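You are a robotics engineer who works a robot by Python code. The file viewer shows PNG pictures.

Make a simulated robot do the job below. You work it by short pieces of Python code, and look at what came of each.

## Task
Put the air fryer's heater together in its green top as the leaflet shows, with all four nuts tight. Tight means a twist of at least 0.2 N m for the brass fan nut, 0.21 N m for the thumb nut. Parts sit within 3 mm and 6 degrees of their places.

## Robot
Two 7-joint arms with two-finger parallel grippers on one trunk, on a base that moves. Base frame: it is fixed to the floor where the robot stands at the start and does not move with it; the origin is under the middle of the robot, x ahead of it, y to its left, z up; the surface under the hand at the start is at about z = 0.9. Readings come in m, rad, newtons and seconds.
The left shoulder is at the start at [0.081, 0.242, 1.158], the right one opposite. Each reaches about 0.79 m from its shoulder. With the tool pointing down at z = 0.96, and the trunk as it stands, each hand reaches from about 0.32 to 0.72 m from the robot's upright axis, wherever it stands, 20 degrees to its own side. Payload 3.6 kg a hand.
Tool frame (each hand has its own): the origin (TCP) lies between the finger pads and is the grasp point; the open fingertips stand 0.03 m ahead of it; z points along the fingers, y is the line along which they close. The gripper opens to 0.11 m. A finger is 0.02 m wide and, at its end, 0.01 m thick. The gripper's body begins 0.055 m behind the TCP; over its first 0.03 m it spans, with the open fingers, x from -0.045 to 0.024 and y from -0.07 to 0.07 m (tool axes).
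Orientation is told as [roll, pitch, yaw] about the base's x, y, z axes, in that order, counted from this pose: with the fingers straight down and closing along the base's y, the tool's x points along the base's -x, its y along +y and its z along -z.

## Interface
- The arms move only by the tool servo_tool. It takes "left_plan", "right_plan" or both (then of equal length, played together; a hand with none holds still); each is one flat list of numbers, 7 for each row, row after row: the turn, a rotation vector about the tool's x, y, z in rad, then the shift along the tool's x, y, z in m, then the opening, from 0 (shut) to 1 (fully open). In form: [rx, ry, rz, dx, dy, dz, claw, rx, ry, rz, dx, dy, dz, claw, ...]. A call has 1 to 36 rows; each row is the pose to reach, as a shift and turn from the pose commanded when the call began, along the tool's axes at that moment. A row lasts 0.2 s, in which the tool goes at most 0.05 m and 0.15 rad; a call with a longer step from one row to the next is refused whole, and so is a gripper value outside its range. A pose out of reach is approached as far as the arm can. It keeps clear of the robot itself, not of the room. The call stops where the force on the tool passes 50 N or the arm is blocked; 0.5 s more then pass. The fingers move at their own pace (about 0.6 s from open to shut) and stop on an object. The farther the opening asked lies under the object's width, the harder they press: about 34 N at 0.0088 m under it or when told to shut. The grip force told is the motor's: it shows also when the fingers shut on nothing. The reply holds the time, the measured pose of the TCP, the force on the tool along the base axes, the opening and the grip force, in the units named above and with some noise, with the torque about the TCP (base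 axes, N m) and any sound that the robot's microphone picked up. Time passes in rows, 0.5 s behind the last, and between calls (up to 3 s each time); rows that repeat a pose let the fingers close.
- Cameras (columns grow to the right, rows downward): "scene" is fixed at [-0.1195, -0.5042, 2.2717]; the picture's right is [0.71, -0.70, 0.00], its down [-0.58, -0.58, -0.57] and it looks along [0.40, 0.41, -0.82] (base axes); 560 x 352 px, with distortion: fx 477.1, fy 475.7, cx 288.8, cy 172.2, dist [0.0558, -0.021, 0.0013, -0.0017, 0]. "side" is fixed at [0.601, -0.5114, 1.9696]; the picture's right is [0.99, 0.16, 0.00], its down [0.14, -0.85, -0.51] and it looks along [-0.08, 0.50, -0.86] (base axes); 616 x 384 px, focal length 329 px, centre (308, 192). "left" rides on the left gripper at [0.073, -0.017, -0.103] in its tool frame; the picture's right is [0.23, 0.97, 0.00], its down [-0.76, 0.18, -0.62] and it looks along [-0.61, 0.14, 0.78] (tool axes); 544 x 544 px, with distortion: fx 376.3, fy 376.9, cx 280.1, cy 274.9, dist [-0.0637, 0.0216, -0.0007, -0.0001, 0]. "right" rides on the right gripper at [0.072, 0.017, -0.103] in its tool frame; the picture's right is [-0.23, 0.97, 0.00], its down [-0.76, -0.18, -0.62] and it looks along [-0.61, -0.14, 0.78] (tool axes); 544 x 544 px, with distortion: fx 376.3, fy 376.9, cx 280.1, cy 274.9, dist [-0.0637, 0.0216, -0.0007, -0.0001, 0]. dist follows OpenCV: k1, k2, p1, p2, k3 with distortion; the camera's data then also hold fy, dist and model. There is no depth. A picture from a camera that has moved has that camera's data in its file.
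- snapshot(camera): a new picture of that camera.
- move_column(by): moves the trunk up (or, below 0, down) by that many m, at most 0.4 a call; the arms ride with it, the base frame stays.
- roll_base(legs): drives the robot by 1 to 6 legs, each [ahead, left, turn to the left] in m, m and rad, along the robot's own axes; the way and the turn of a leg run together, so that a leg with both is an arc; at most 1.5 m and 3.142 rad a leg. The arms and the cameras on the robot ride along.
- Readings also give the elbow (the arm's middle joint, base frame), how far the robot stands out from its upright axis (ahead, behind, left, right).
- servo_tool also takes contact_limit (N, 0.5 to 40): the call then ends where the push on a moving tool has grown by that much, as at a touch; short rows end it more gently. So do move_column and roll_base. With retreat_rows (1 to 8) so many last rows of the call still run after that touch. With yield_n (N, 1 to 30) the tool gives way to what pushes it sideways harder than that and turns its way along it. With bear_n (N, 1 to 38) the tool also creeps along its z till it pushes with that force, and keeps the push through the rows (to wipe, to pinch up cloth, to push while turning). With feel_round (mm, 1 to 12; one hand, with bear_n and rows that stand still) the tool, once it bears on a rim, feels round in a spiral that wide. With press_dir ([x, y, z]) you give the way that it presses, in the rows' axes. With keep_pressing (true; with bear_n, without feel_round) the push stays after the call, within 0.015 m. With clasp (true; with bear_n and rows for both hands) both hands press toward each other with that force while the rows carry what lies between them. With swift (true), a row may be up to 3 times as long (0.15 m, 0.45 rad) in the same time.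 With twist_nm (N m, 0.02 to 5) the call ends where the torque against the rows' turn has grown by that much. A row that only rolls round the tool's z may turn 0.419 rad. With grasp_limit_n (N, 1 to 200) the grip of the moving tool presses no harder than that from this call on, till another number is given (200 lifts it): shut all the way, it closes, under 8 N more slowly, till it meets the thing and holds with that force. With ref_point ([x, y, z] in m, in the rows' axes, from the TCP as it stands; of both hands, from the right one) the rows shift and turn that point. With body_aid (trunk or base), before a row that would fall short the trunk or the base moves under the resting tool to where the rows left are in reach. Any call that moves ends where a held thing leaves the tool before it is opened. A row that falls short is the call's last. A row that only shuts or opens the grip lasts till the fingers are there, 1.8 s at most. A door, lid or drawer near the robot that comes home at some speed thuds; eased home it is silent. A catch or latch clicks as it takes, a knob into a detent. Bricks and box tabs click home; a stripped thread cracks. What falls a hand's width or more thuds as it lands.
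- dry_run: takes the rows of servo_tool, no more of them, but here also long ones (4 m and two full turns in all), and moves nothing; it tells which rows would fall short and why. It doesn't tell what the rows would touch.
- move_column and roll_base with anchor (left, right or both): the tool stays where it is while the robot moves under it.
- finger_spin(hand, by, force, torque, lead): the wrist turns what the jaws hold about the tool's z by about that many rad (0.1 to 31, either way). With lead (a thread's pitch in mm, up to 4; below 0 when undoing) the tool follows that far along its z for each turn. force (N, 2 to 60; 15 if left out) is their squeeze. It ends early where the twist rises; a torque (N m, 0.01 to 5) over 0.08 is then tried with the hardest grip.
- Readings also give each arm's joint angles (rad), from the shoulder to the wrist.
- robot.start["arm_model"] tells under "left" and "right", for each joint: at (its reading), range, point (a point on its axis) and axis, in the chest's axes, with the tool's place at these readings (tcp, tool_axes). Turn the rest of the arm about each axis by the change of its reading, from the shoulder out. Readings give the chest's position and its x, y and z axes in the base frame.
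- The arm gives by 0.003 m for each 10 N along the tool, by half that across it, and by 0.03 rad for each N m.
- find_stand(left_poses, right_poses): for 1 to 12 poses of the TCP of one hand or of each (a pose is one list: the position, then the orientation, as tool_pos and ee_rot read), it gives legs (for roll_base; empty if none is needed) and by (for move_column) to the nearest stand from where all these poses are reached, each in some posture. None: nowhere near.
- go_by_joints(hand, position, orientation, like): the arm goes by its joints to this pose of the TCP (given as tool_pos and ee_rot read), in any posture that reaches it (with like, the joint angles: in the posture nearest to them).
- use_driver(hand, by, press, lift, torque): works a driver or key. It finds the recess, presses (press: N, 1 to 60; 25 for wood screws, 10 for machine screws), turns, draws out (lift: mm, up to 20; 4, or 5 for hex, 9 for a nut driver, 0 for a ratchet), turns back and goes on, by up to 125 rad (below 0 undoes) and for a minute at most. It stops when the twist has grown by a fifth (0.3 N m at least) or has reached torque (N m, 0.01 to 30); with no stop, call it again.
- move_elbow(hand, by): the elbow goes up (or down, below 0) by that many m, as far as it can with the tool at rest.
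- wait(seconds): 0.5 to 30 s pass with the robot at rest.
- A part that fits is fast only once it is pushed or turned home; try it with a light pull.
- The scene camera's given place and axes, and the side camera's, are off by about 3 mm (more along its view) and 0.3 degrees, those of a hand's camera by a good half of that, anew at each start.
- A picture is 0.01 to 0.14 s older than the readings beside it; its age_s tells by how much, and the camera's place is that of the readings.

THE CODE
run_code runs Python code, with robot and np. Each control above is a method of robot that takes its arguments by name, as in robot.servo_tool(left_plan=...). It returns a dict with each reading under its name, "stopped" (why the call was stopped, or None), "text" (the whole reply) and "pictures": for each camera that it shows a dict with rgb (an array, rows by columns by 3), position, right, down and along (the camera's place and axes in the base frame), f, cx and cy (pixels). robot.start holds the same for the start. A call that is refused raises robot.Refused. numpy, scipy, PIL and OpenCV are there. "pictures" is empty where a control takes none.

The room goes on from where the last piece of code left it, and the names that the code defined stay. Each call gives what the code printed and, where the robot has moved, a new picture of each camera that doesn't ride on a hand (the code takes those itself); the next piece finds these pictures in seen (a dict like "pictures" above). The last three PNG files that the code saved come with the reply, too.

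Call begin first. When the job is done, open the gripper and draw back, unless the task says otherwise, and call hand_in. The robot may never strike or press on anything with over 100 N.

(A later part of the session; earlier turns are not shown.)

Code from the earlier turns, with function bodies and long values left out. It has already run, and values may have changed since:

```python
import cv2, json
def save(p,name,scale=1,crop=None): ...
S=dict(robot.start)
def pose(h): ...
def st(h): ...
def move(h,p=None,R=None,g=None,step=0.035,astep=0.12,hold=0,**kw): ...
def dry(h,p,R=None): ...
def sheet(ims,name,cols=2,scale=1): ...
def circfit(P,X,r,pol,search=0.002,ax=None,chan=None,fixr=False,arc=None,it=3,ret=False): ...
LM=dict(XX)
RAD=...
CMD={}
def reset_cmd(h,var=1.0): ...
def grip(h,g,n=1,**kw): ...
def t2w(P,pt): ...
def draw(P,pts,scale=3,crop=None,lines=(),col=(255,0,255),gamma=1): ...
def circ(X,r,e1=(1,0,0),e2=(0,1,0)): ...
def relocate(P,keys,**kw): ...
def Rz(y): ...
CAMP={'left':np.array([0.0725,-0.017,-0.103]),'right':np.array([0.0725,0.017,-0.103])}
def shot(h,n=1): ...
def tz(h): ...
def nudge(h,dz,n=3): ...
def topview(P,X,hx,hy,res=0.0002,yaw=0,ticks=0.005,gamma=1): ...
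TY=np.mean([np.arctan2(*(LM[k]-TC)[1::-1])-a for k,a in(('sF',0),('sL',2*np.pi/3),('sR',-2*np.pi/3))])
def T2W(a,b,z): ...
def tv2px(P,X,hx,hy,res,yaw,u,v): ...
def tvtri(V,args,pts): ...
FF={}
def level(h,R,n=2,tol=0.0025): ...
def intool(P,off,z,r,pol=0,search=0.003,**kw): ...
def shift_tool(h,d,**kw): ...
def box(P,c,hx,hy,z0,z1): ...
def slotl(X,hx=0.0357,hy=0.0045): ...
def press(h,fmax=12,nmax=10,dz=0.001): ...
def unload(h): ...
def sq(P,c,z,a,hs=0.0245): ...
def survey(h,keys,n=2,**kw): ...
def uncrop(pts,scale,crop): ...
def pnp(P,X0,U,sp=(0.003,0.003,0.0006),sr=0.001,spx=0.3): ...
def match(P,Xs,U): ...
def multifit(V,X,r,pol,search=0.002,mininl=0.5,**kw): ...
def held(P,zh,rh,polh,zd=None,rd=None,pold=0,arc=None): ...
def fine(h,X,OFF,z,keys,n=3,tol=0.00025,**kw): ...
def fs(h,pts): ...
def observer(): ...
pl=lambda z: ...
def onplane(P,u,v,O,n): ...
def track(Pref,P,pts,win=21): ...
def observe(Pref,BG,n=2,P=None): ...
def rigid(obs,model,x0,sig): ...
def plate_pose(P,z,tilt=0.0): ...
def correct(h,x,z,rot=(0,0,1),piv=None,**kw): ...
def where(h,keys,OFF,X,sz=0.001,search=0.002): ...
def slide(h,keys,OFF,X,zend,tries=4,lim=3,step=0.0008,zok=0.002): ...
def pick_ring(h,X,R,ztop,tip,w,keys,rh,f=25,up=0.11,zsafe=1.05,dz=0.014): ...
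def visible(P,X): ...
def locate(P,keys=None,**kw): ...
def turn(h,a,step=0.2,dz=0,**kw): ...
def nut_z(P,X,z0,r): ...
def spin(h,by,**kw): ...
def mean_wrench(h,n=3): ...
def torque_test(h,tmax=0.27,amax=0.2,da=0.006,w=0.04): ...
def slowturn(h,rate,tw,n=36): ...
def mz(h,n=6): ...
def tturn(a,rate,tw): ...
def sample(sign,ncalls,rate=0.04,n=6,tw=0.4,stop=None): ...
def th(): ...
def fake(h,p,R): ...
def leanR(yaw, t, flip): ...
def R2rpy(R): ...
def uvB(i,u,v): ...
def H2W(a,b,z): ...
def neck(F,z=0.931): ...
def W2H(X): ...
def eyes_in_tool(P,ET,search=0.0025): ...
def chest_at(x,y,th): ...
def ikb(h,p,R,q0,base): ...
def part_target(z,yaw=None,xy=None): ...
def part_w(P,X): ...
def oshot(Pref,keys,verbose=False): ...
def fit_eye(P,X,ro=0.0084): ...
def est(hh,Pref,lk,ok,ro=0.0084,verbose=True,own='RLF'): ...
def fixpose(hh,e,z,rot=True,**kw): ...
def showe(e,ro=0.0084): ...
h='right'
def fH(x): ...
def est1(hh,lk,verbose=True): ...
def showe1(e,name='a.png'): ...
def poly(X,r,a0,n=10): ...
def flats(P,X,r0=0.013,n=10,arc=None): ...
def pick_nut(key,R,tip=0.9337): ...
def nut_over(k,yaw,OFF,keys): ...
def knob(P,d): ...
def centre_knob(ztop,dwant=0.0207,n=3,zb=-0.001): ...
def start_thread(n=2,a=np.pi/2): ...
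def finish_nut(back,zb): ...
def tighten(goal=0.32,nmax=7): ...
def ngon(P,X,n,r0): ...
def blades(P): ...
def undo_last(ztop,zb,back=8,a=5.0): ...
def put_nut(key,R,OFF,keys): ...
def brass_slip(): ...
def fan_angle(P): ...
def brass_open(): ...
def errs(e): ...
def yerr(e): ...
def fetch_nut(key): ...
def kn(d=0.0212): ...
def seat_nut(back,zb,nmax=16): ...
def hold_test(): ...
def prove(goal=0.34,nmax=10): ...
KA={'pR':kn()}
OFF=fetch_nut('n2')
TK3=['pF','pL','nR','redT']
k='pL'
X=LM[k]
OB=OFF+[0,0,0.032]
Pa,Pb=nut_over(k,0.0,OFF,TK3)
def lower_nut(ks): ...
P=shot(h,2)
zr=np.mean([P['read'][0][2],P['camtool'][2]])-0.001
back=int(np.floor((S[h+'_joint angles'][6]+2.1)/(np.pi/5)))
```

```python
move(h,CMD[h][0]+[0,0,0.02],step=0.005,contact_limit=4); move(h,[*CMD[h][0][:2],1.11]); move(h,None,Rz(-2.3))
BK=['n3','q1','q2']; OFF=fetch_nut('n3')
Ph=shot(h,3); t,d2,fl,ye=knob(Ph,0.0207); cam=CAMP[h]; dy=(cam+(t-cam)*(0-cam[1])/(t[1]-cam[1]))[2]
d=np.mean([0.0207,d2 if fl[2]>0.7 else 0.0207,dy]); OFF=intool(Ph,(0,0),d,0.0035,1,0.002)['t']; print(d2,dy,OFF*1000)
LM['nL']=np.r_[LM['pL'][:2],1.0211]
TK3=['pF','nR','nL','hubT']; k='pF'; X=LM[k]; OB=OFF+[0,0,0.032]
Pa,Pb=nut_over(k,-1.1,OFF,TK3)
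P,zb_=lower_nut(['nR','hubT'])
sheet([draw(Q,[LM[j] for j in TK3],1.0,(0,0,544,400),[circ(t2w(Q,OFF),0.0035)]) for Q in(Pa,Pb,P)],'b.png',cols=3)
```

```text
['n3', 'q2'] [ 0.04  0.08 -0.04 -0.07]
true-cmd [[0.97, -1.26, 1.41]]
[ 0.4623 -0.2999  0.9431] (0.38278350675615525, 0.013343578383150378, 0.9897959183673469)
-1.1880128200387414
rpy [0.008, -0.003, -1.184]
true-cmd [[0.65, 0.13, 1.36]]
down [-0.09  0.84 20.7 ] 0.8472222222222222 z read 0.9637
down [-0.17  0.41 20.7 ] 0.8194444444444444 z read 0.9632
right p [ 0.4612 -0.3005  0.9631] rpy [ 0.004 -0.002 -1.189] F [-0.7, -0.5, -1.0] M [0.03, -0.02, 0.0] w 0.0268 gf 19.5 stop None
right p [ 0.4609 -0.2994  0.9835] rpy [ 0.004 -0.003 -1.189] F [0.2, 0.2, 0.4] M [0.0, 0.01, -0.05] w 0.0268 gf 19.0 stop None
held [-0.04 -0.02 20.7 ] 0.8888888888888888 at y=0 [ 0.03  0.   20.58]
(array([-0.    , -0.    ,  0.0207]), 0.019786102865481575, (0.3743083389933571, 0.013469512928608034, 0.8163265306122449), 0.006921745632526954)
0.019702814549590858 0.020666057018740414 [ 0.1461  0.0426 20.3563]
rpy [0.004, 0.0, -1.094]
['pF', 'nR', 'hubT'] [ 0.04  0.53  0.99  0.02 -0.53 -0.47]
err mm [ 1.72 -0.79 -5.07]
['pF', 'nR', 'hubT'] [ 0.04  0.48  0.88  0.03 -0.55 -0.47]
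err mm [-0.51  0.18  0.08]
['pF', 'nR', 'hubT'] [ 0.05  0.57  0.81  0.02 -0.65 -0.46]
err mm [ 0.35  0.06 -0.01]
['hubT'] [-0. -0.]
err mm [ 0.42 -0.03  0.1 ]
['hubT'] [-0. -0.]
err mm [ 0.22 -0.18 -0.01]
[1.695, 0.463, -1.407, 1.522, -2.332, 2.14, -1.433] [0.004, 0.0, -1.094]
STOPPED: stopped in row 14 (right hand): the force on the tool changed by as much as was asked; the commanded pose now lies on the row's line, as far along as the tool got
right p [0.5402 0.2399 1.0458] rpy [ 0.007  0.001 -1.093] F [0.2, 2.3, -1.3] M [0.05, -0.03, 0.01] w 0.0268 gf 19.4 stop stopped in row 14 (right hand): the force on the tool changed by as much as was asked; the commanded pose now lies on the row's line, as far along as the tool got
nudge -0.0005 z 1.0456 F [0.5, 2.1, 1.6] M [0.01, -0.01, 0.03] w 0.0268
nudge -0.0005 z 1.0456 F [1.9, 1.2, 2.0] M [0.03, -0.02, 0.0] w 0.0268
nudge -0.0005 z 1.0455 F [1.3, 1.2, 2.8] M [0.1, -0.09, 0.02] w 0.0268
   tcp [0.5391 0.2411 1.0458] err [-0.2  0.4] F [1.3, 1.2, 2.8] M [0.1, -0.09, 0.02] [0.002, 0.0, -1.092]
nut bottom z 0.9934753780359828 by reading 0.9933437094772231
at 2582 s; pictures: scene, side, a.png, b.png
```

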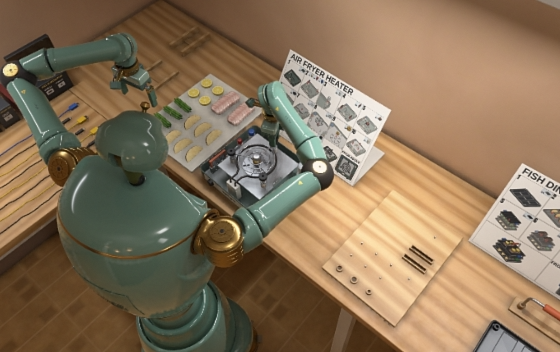

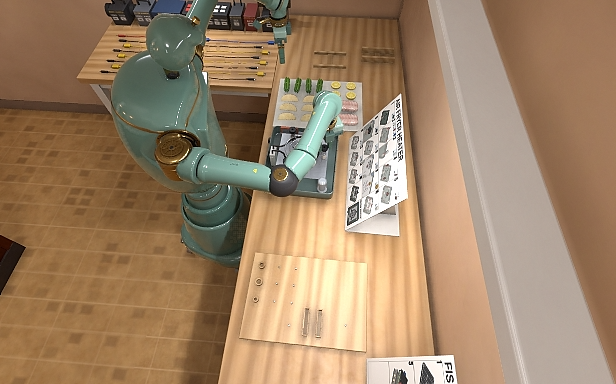

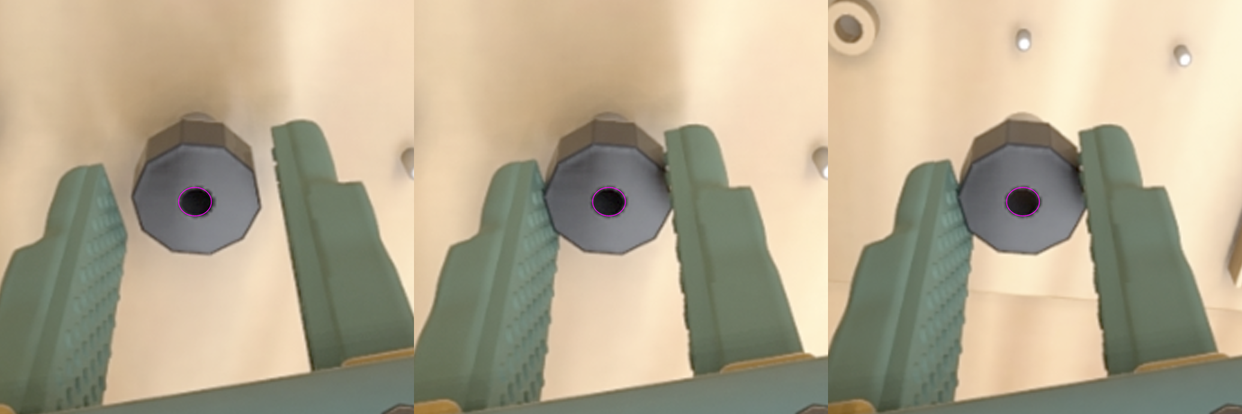

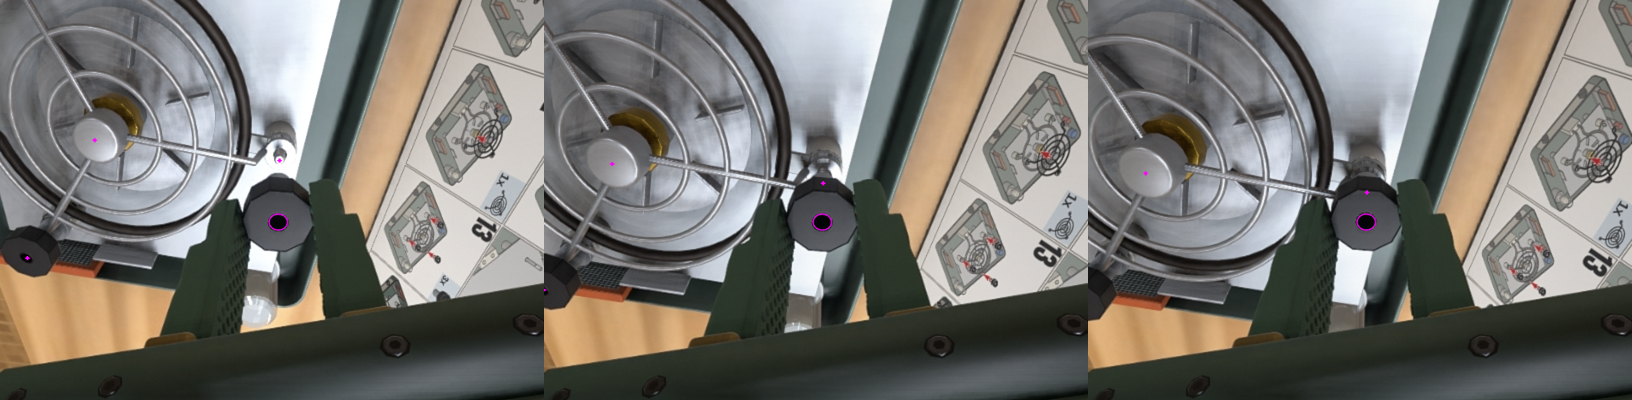

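```python
tot=start_thread(2,a=1.57)
grip(h,0.036/0.11,2); reset_cmd(h); move(h,CMD[h][0]+[0,0,0.0005])
r=turn(h,-6*np.pi/5,step=0.3); reset_cmd(h); level(h,Rz(S[h+'_ee_rot'][2])); print(S[h+'_joint angles'],S['right_elbow'])
P=centre_knob(1.0248,dwant=0.0210,zb=-0.001)
r=spin(h,20.5,force=15,lead=1.0,torque=0.3); print(S[h+'_joint angles'])
P=shot(h,2); zr=np.mean([P['read'][0][2],P['camtool'][2]])-0.001; print(zr,knob(P,zr-1.0215))
back=int(np.floor((S[h+'_joint angles'][6]+2.4)/(np.pi/5))); print(back)
seat_nut(back,-0.001,nmax=19)
save(draw(shot(h),[],1.5,(0,0,544,400),gamma=0.8),'a.png')
```

```text
right p [0.5403 0.24   1.0457] rpy [ 0.002  0.    -1.092] F [2.0, 0.3, 3.9] M [0.12, -0.12, 0.0] w 0.0268 gf 18.8 stop None
right p [0.54   0.2408 1.0456] rpy [ 0.003 -0.006 -2.67 ] F [-2.8, 0.7, 2.5] M [0.06, 0.0, 0.04] w 0.0268 gf 19.3 stop None
right p [0.5408 0.2428 1.0452] rpy [0.004 0.003 2.042] F [-0.7, 3.6, 0.1] M [0.06, 0.03, 0.0] w 0.0268 gf 19.2 stop None
[1.449, 0.382, -1.065, 1.513, -2.88, 2.555, 1.386]
unloaded [-0.7, 3.6, 0.1] 1.0467
nudge 0.0005 z 1.0467 F [-0.6, 1.9, 1.6] M [0.12, 0.05, 0.01] w 0.0268
nudge 0.0005 z 1.0467 F [-0.5, 3.4, 1.7] M [0.11, 0.04, -0.03] w 0.0268
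nudge 0.0005 z 1.0467 F [-0.7, 4.3, -1.3] M [0.14, 0.05, -0.02] w 0.0268
nudge 0.0005 z 1.0467 F [-2.0, 3.9, -0.5] M [0.14, 0.04, 0.01] w 0.0268
nudge 0.0005 z 1.0467 F [-0.6, 2.8, -2.8] M [0.14, 0.04, -0.02] w 0.0268
unloaded [-2.0, 3.3, -1.4] 1.0467
rpy [-0.001, 0.003, -0.463]
[1.911, 0.456, -1.758, 1.515, -1.937, 1.796, -1.908] [0.4454, -0.0329, 1.2573]
knob [-0.55  0.27 21.22] d read 21.22 d size 21.44 0.69 yaw err 0.011 [-0.001, 0.003, -0.463]
knob [-0.32 -0.24 20.74] d read 20.74 d size 20.84 0.67 yaw err 0.008 [-0.001, 0.003, -0.463]
spin: None ['left_mean force: [0.08, -0.1, 0.16]', 'right_mean force: [-0.07, 0.14, 0.03]', 'fingers rolled: 20.508', 'strokes: 7']
right p [0.5405 0.2416 1.0435] rpy [-0.011 -0.008  1.01 ] F [0.2, 0.0, -0.5] M [0.02, 0.01, -0.02] w 0.0421 gf 0.1 stop None
[1.714, 0.464, -1.478, 1.531, -2.267, 2.049, 2.806]
1.0428668405498351 (array([-0.0005, -0.0007,  0.0214]), 0.0217956433296094, (0.05480766126748415, 0.013324060149756666, 0.8163265306122449), 0.01193154392664697)
8
rpy [0.003, 0.001, -0.247]
[2.018, 0.429, -1.92, 1.522, -1.765, 1.648, -2.08]
knob [-1.82  0.04 22.35] d read 22.26 d size 22.44 0.77 yaw err 0.009 [0.003, 0.001, -0.247]
knob [ 0.54  0.76 20.51] d read 20.49 d size 20.54 0.82 yaw err 0.016 [0.003, 0.001, -0.247]
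knob [-0.43 -0.22 21.24] d read 21.02 d size 21.45 0.8 yaw err 0.013 [0.003, 0.001, -0.247]
right p [0.5398 0.2408 1.0434] rpy [-0.003  0.002 -0.242] F [-2.6, -1.6, -0.1] M [0.05, -0.02, 0.0] w 0.0261 gf 33.8 stop None
   th 0.000 knob 0.059 lag 0.012 fit 0.84 [-0.9  0.  21.2]
[(0.24, 0.06, 1.5, '')]
[(0.478, 0.08, 1.5, '')]
   th 0.478 knob 0.203 lag 0.019 fit 0.57 [-0.5  0.  21.2]
[(0.722, 0.07, 1.4, '')]
[(0.957, 0.1, 1.5, '')]
   th 0.957 knob 0.344 lag 0.027 fit 0.73 [-0.5  0.1 21.2]
[(1.2, 0.11, 1.5, '')]
[(1.435, 0.17, 1.5, '')]
   th 1.435 knob 0.514 lag 0.008 fit 0.69 [-0.5  0.1 21.2]
[(1.674, 0.15, 1.5, '')]
[(1.912, 0.16, 1.4, '')]
   th 1.912 knob 0.038 lag 0.006 fit 0.77 [-0.4  0.1 21.2]
[(2.158, 0.16, 1.5, '')]
[(2.393, 0.16, 1.4, '')]
   th 2.393 knob 0.196 lag -0.002 fit 0.63 [-0.9 -0.2 21.2]
[(2.636, 0.2, 1.4, '')]
[(2.875, 0.21, 1.4, '')]
   th 2.875 knob 0.331 lag 0.007 fit 0.61 [-0.9 -0.3 21.2]
[(3.112, 0.21, 1.4, '')]
[(3.355, 0.26, 1.4, '')]
   th 3.355 knob 0.494 lag -0.007 fit 0.86 [-0.6 -0.1 21.2]
[(3.592, 0.28, 1.8, '')]
[(3.827, 0.43, 2.2, '')]
   th 3.827 knob 0.420 lag 0.224 fit 0.66 [-0.8 -0.  21.2]
right p [0.5403 0.2407 1.0433] rpy [0.009 0.003 2.214] F [-2.0, -1.3, 0.4] M [-0.01, -0.02, 0.43] w 0.0269 gf 33.7 stop None
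at 2694 s; pictures: scene, side, a.png
```

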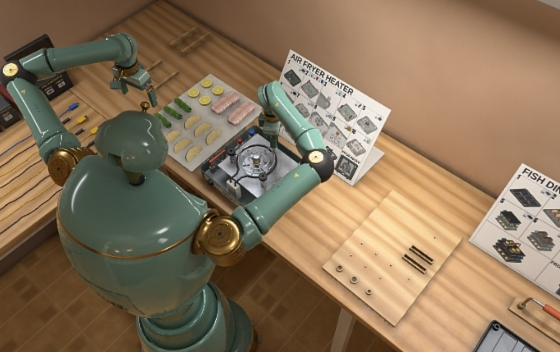

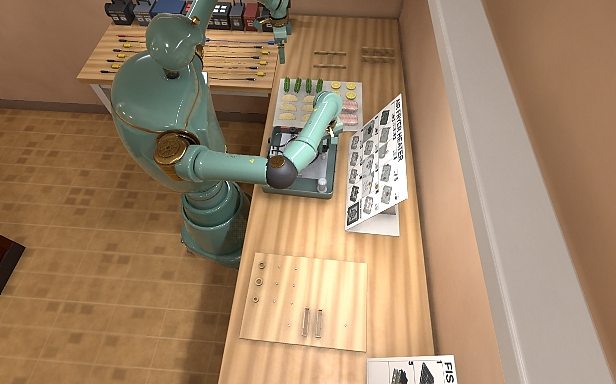

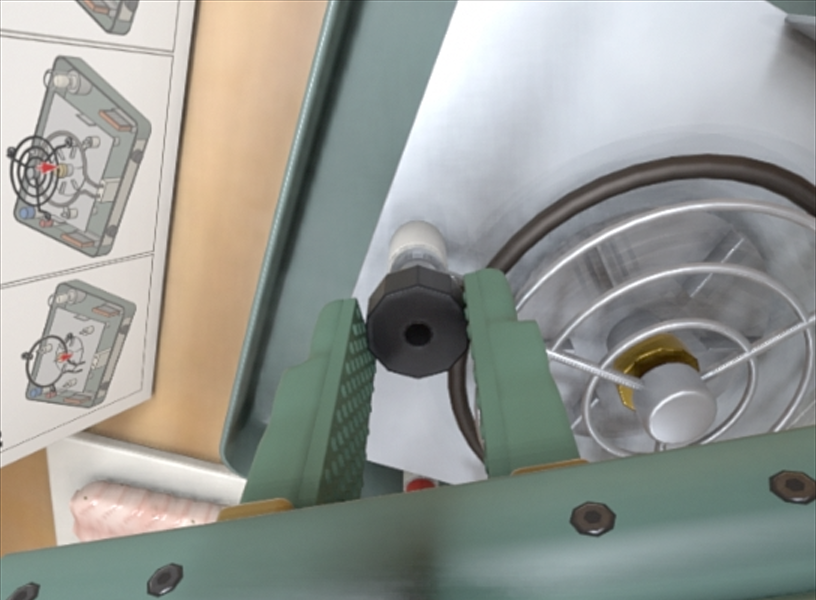

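```python
a0=kn(); m=mz(h,5)
m=prove(0.36,3)
grip(h,0.042/0.11,2); reset_cmd(h); KA['pF']=kn()
move(h,CMD[h][0]+[0,0,0.02],step=0.005,contact_limit=4); move(h,[*CMD[h][0][:2],1.12]); move(h,[0.47,0.23,1.14],Rz(-2.9),g=1.0)
LM['nF']=np.r_[LM['pF'][:2],1.0211]; RAD['nF']=(0.0035,1); KF=['nF','nR','nL','redT']
V7=[]
for p,Rv in [((0.45,0.235,1.17),Rz(-2.9)),((0.45,0.27,1.16),Rz(-1.6)),((0.45,0.17,1.14),Rz(-1.5)),((0.44,0.22,1.17),Rz(0.1)),((0.42,0.30,1.13),Rz(0.3))]:
    if 'every row' not in dry(h,p,Rv): print('skip',p); continue
    move(h,p,Rv,hold=1); P=relocate(shot(h,3),KF,search=0.0025,sp=np.array([0.003,0.003,0.001]),verbose=True); V7.append(P)
sheet([draw(P,[],1.4,(0,0,544,380)) for P in V7[:4]],'a.png',cols=2)
```

```text
th 3.827 knob 0.420 lag 0.224 fit 0.67 [-0.9 -0.  21.2]
   Mz mean 0.330 [0.36, 0.35, 0.36, 0.3, 0.28] yaw 2.21 w 0.0269 F [-2.3, -1.6, -0.3]
   th 3.831 knob 0.420 lag 0.220 fit 0.71 [-0.9 -0.  21.2]
[(3.871, 0.36, 1.3, '')]
   Mz mean 0.298 [0.31, 0.31, 0.29, 0.29, 0.29, 0.3] yaw 2.17 w 0.0269 F [-2.3, -2.0, 0.1]
   th 3.871 knob 0.425 lag 0.174 fit 0.63 [-1.2 -0.  21.2]
held 0.30, knob moved -0.005
   th 3.879 knob 0.413 lag 0.178 fit 0.77 [ 0.1  0.5 21.2]
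['nR', 'nL', 'redT'] [-0.12 -0.05  0.1   0.15  0.03 -0.11]
['nF', 'nR', 'nL'] [-0.02 -0.07  0.16 -0.09 -0.09  0.12]
['nR'] [-0.  0.]
['nF', 'nR', 'nL', 'redT'] [ 0.04 -0.04 -0.01  0.02 -0.11  0.12  0.12 -0.18]
['nF', 'nR', 'nL', 'redT'] [ 0.05 -0.04  0.01 -0.01 -0.24  0.11  0.28 -0.12]
at 2715 s; pictures: scene, side, a.png
```

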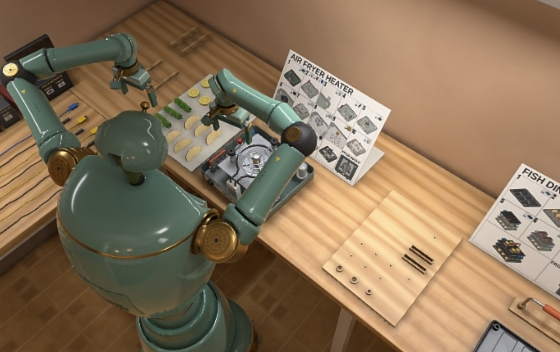

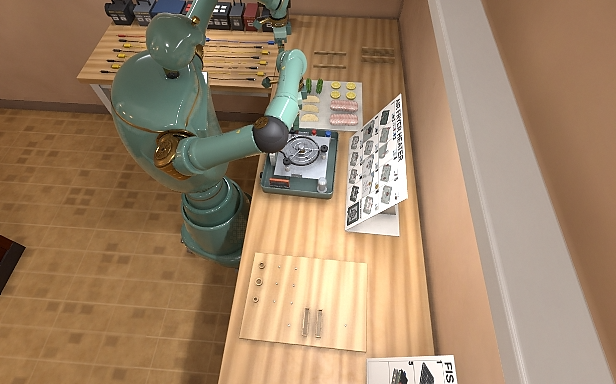

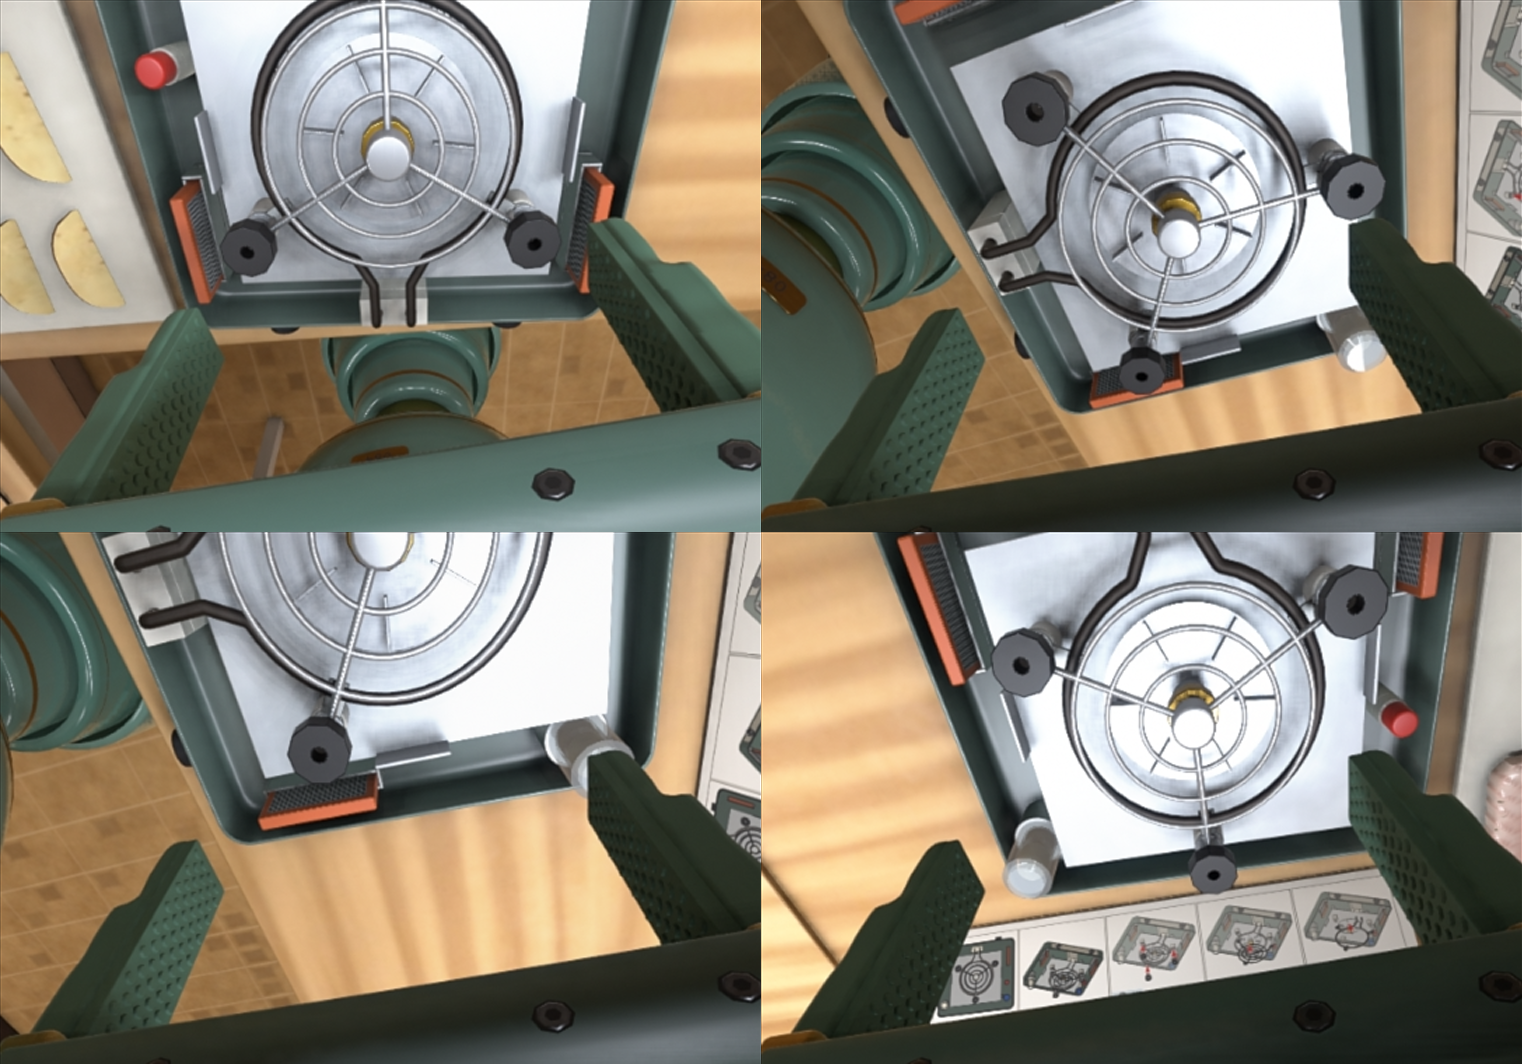

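```python
for k,n in(('pR','nR'),('pL','nL'),('pF','nF')):
    out=[]
    for P in V7:
        if visible(P,LM[n]):
            c=circfit(P,LM[n],0.0035,1,0.002)
            if c:
                try: fl=flats(P,c['X'],0.0133); out.append((round(fl[0],3),round(fl[2],2)))
                except Exception: pass
    print(k,round(KA[k],3),out)
    multifit([P for P in V7 if visible(P,LM[n])],LM[n],0.0035,1,0.002,mininl=0.5)
print(FF)
ims=[]
for s_ in(1,-1):
    for P in (V7[0],V7[3],V7[4],V7[1]):
        ims.append(topview(P,T2W(-0.06,s_*0.125,0.970),0.05,0.025,0.0003,TY))
sheet(ims,'b.png',cols=8)
move(h,[0.45,0.18,1.16],Rz(-0.8)); move(h,[0.40,-0.08,1.16],Rz(-0.6),g=1.0); st(h); st('left')
a=robot.snapshot(camera='side')['pictures']['side']; b=robot.snapshot(camera='scene')['pictures']['scene']
s0=robot.start['pictures']
sheet([cv2.resize(x,(800,500)) for x in(s0['side']['rgb'],a['rgb'],s0['scene']['rgb'],b['rgb'])],'a.png',cols=2)
```

```text
pR 0.122 [(0.151, 0.54), (0.105, 0.57), (0.144, 0.71), (0.148, 0.63), (0.136, 0.69)]
[0.4146 0.162  1.0212] r [3.42 3.31 3.66 3.75 3.66] [0.08, 0.11, 0.05, 0.03, 0.03]
pL 0.342 [(0.346, 0.64), (0.351, 0.91), (0.35, 0.63), (0.348, 0.7)]
[0.4087 0.3095 1.0209] r [3.53 3.77 3.78 3.84] [0.02, 0.08, 0.03, 0.05]
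pF 0.413 [(0.43, 0.68), (0.426, 0.66), (0.429, 0.9)]
[0.5393 0.2409 1.0211] r [3.66 3.41 3.26] [0.0, 0.0, 0.0]
{'2L': array([ 0.6083, -0.3069,  0.9661]), '2R': array([ 0.6124, -0.3759,  0.9662]), '1L': array([ 0.5684, -0.3092,  0.9663]), '1R': array([ 0.5724, -0.3784,  0.9661])}
right p [ 0.3999 -0.0819  1.1593] rpy [ 0.009  0.002 -0.599] F [-0.5, 1.2, -0.1] M [-0.03, -0.02, 0.0] w 0.1098 gf 0.1 stop None
left p [0.3046 0.6347 1.1309] rpy [ 0.005 -0.002  0.288] F [0.1, -0.6, 0.1] M [0.03, -0.02, 0.01] w 0.1096 gf 0.1 stop None
at 2720 s; pictures: scene, side, b.png, a.png
```

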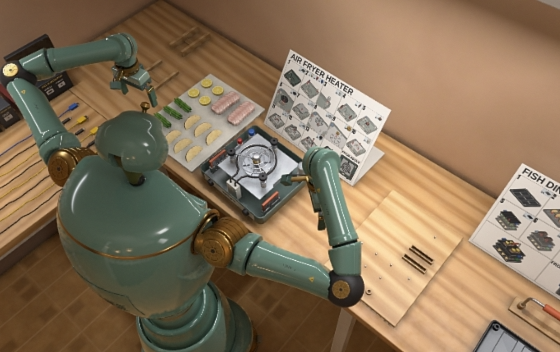

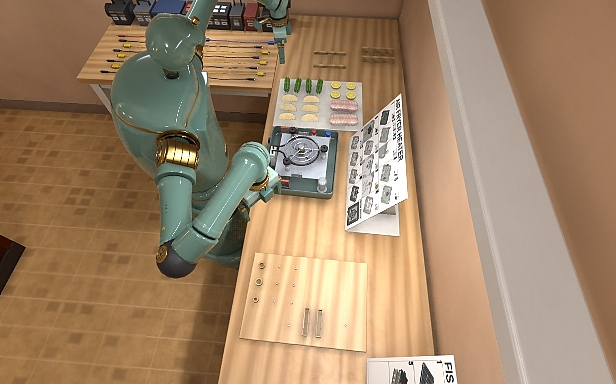

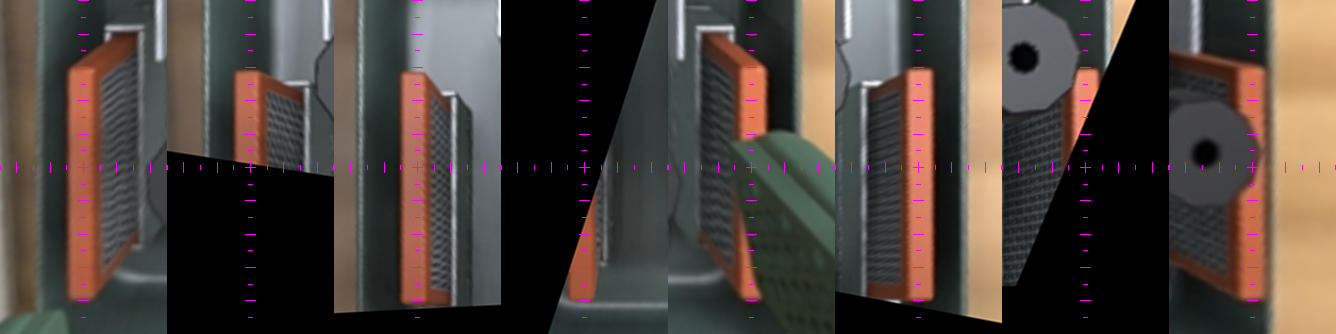

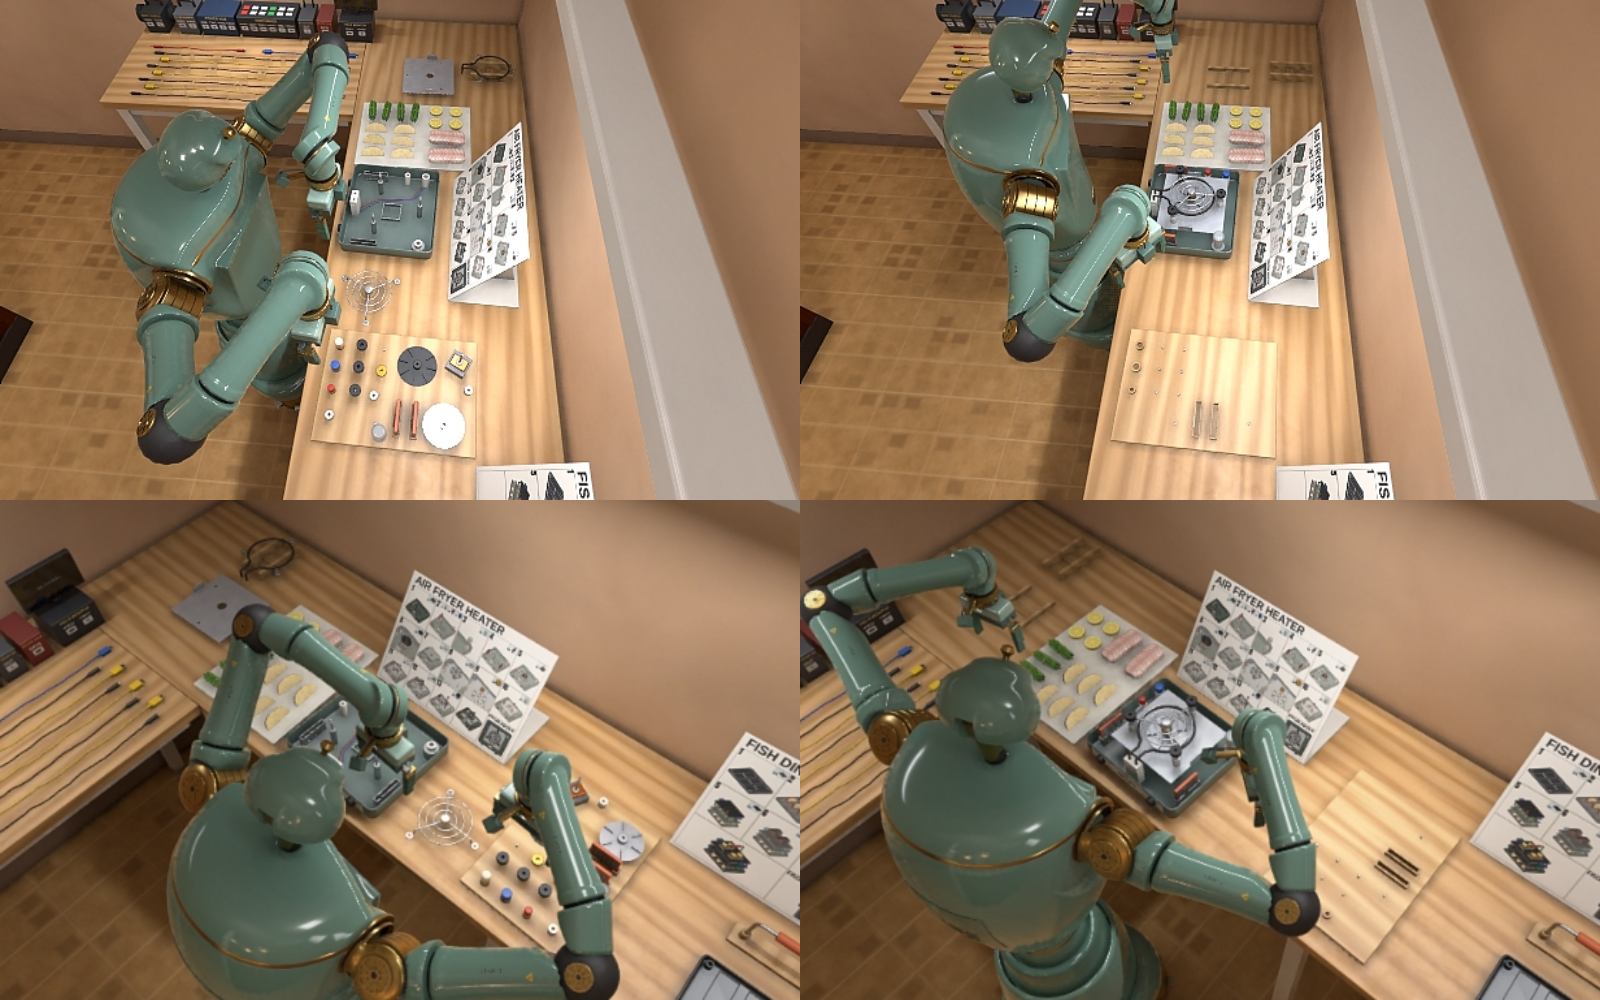

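Request:
hand_in()

```text
Handed in.
```

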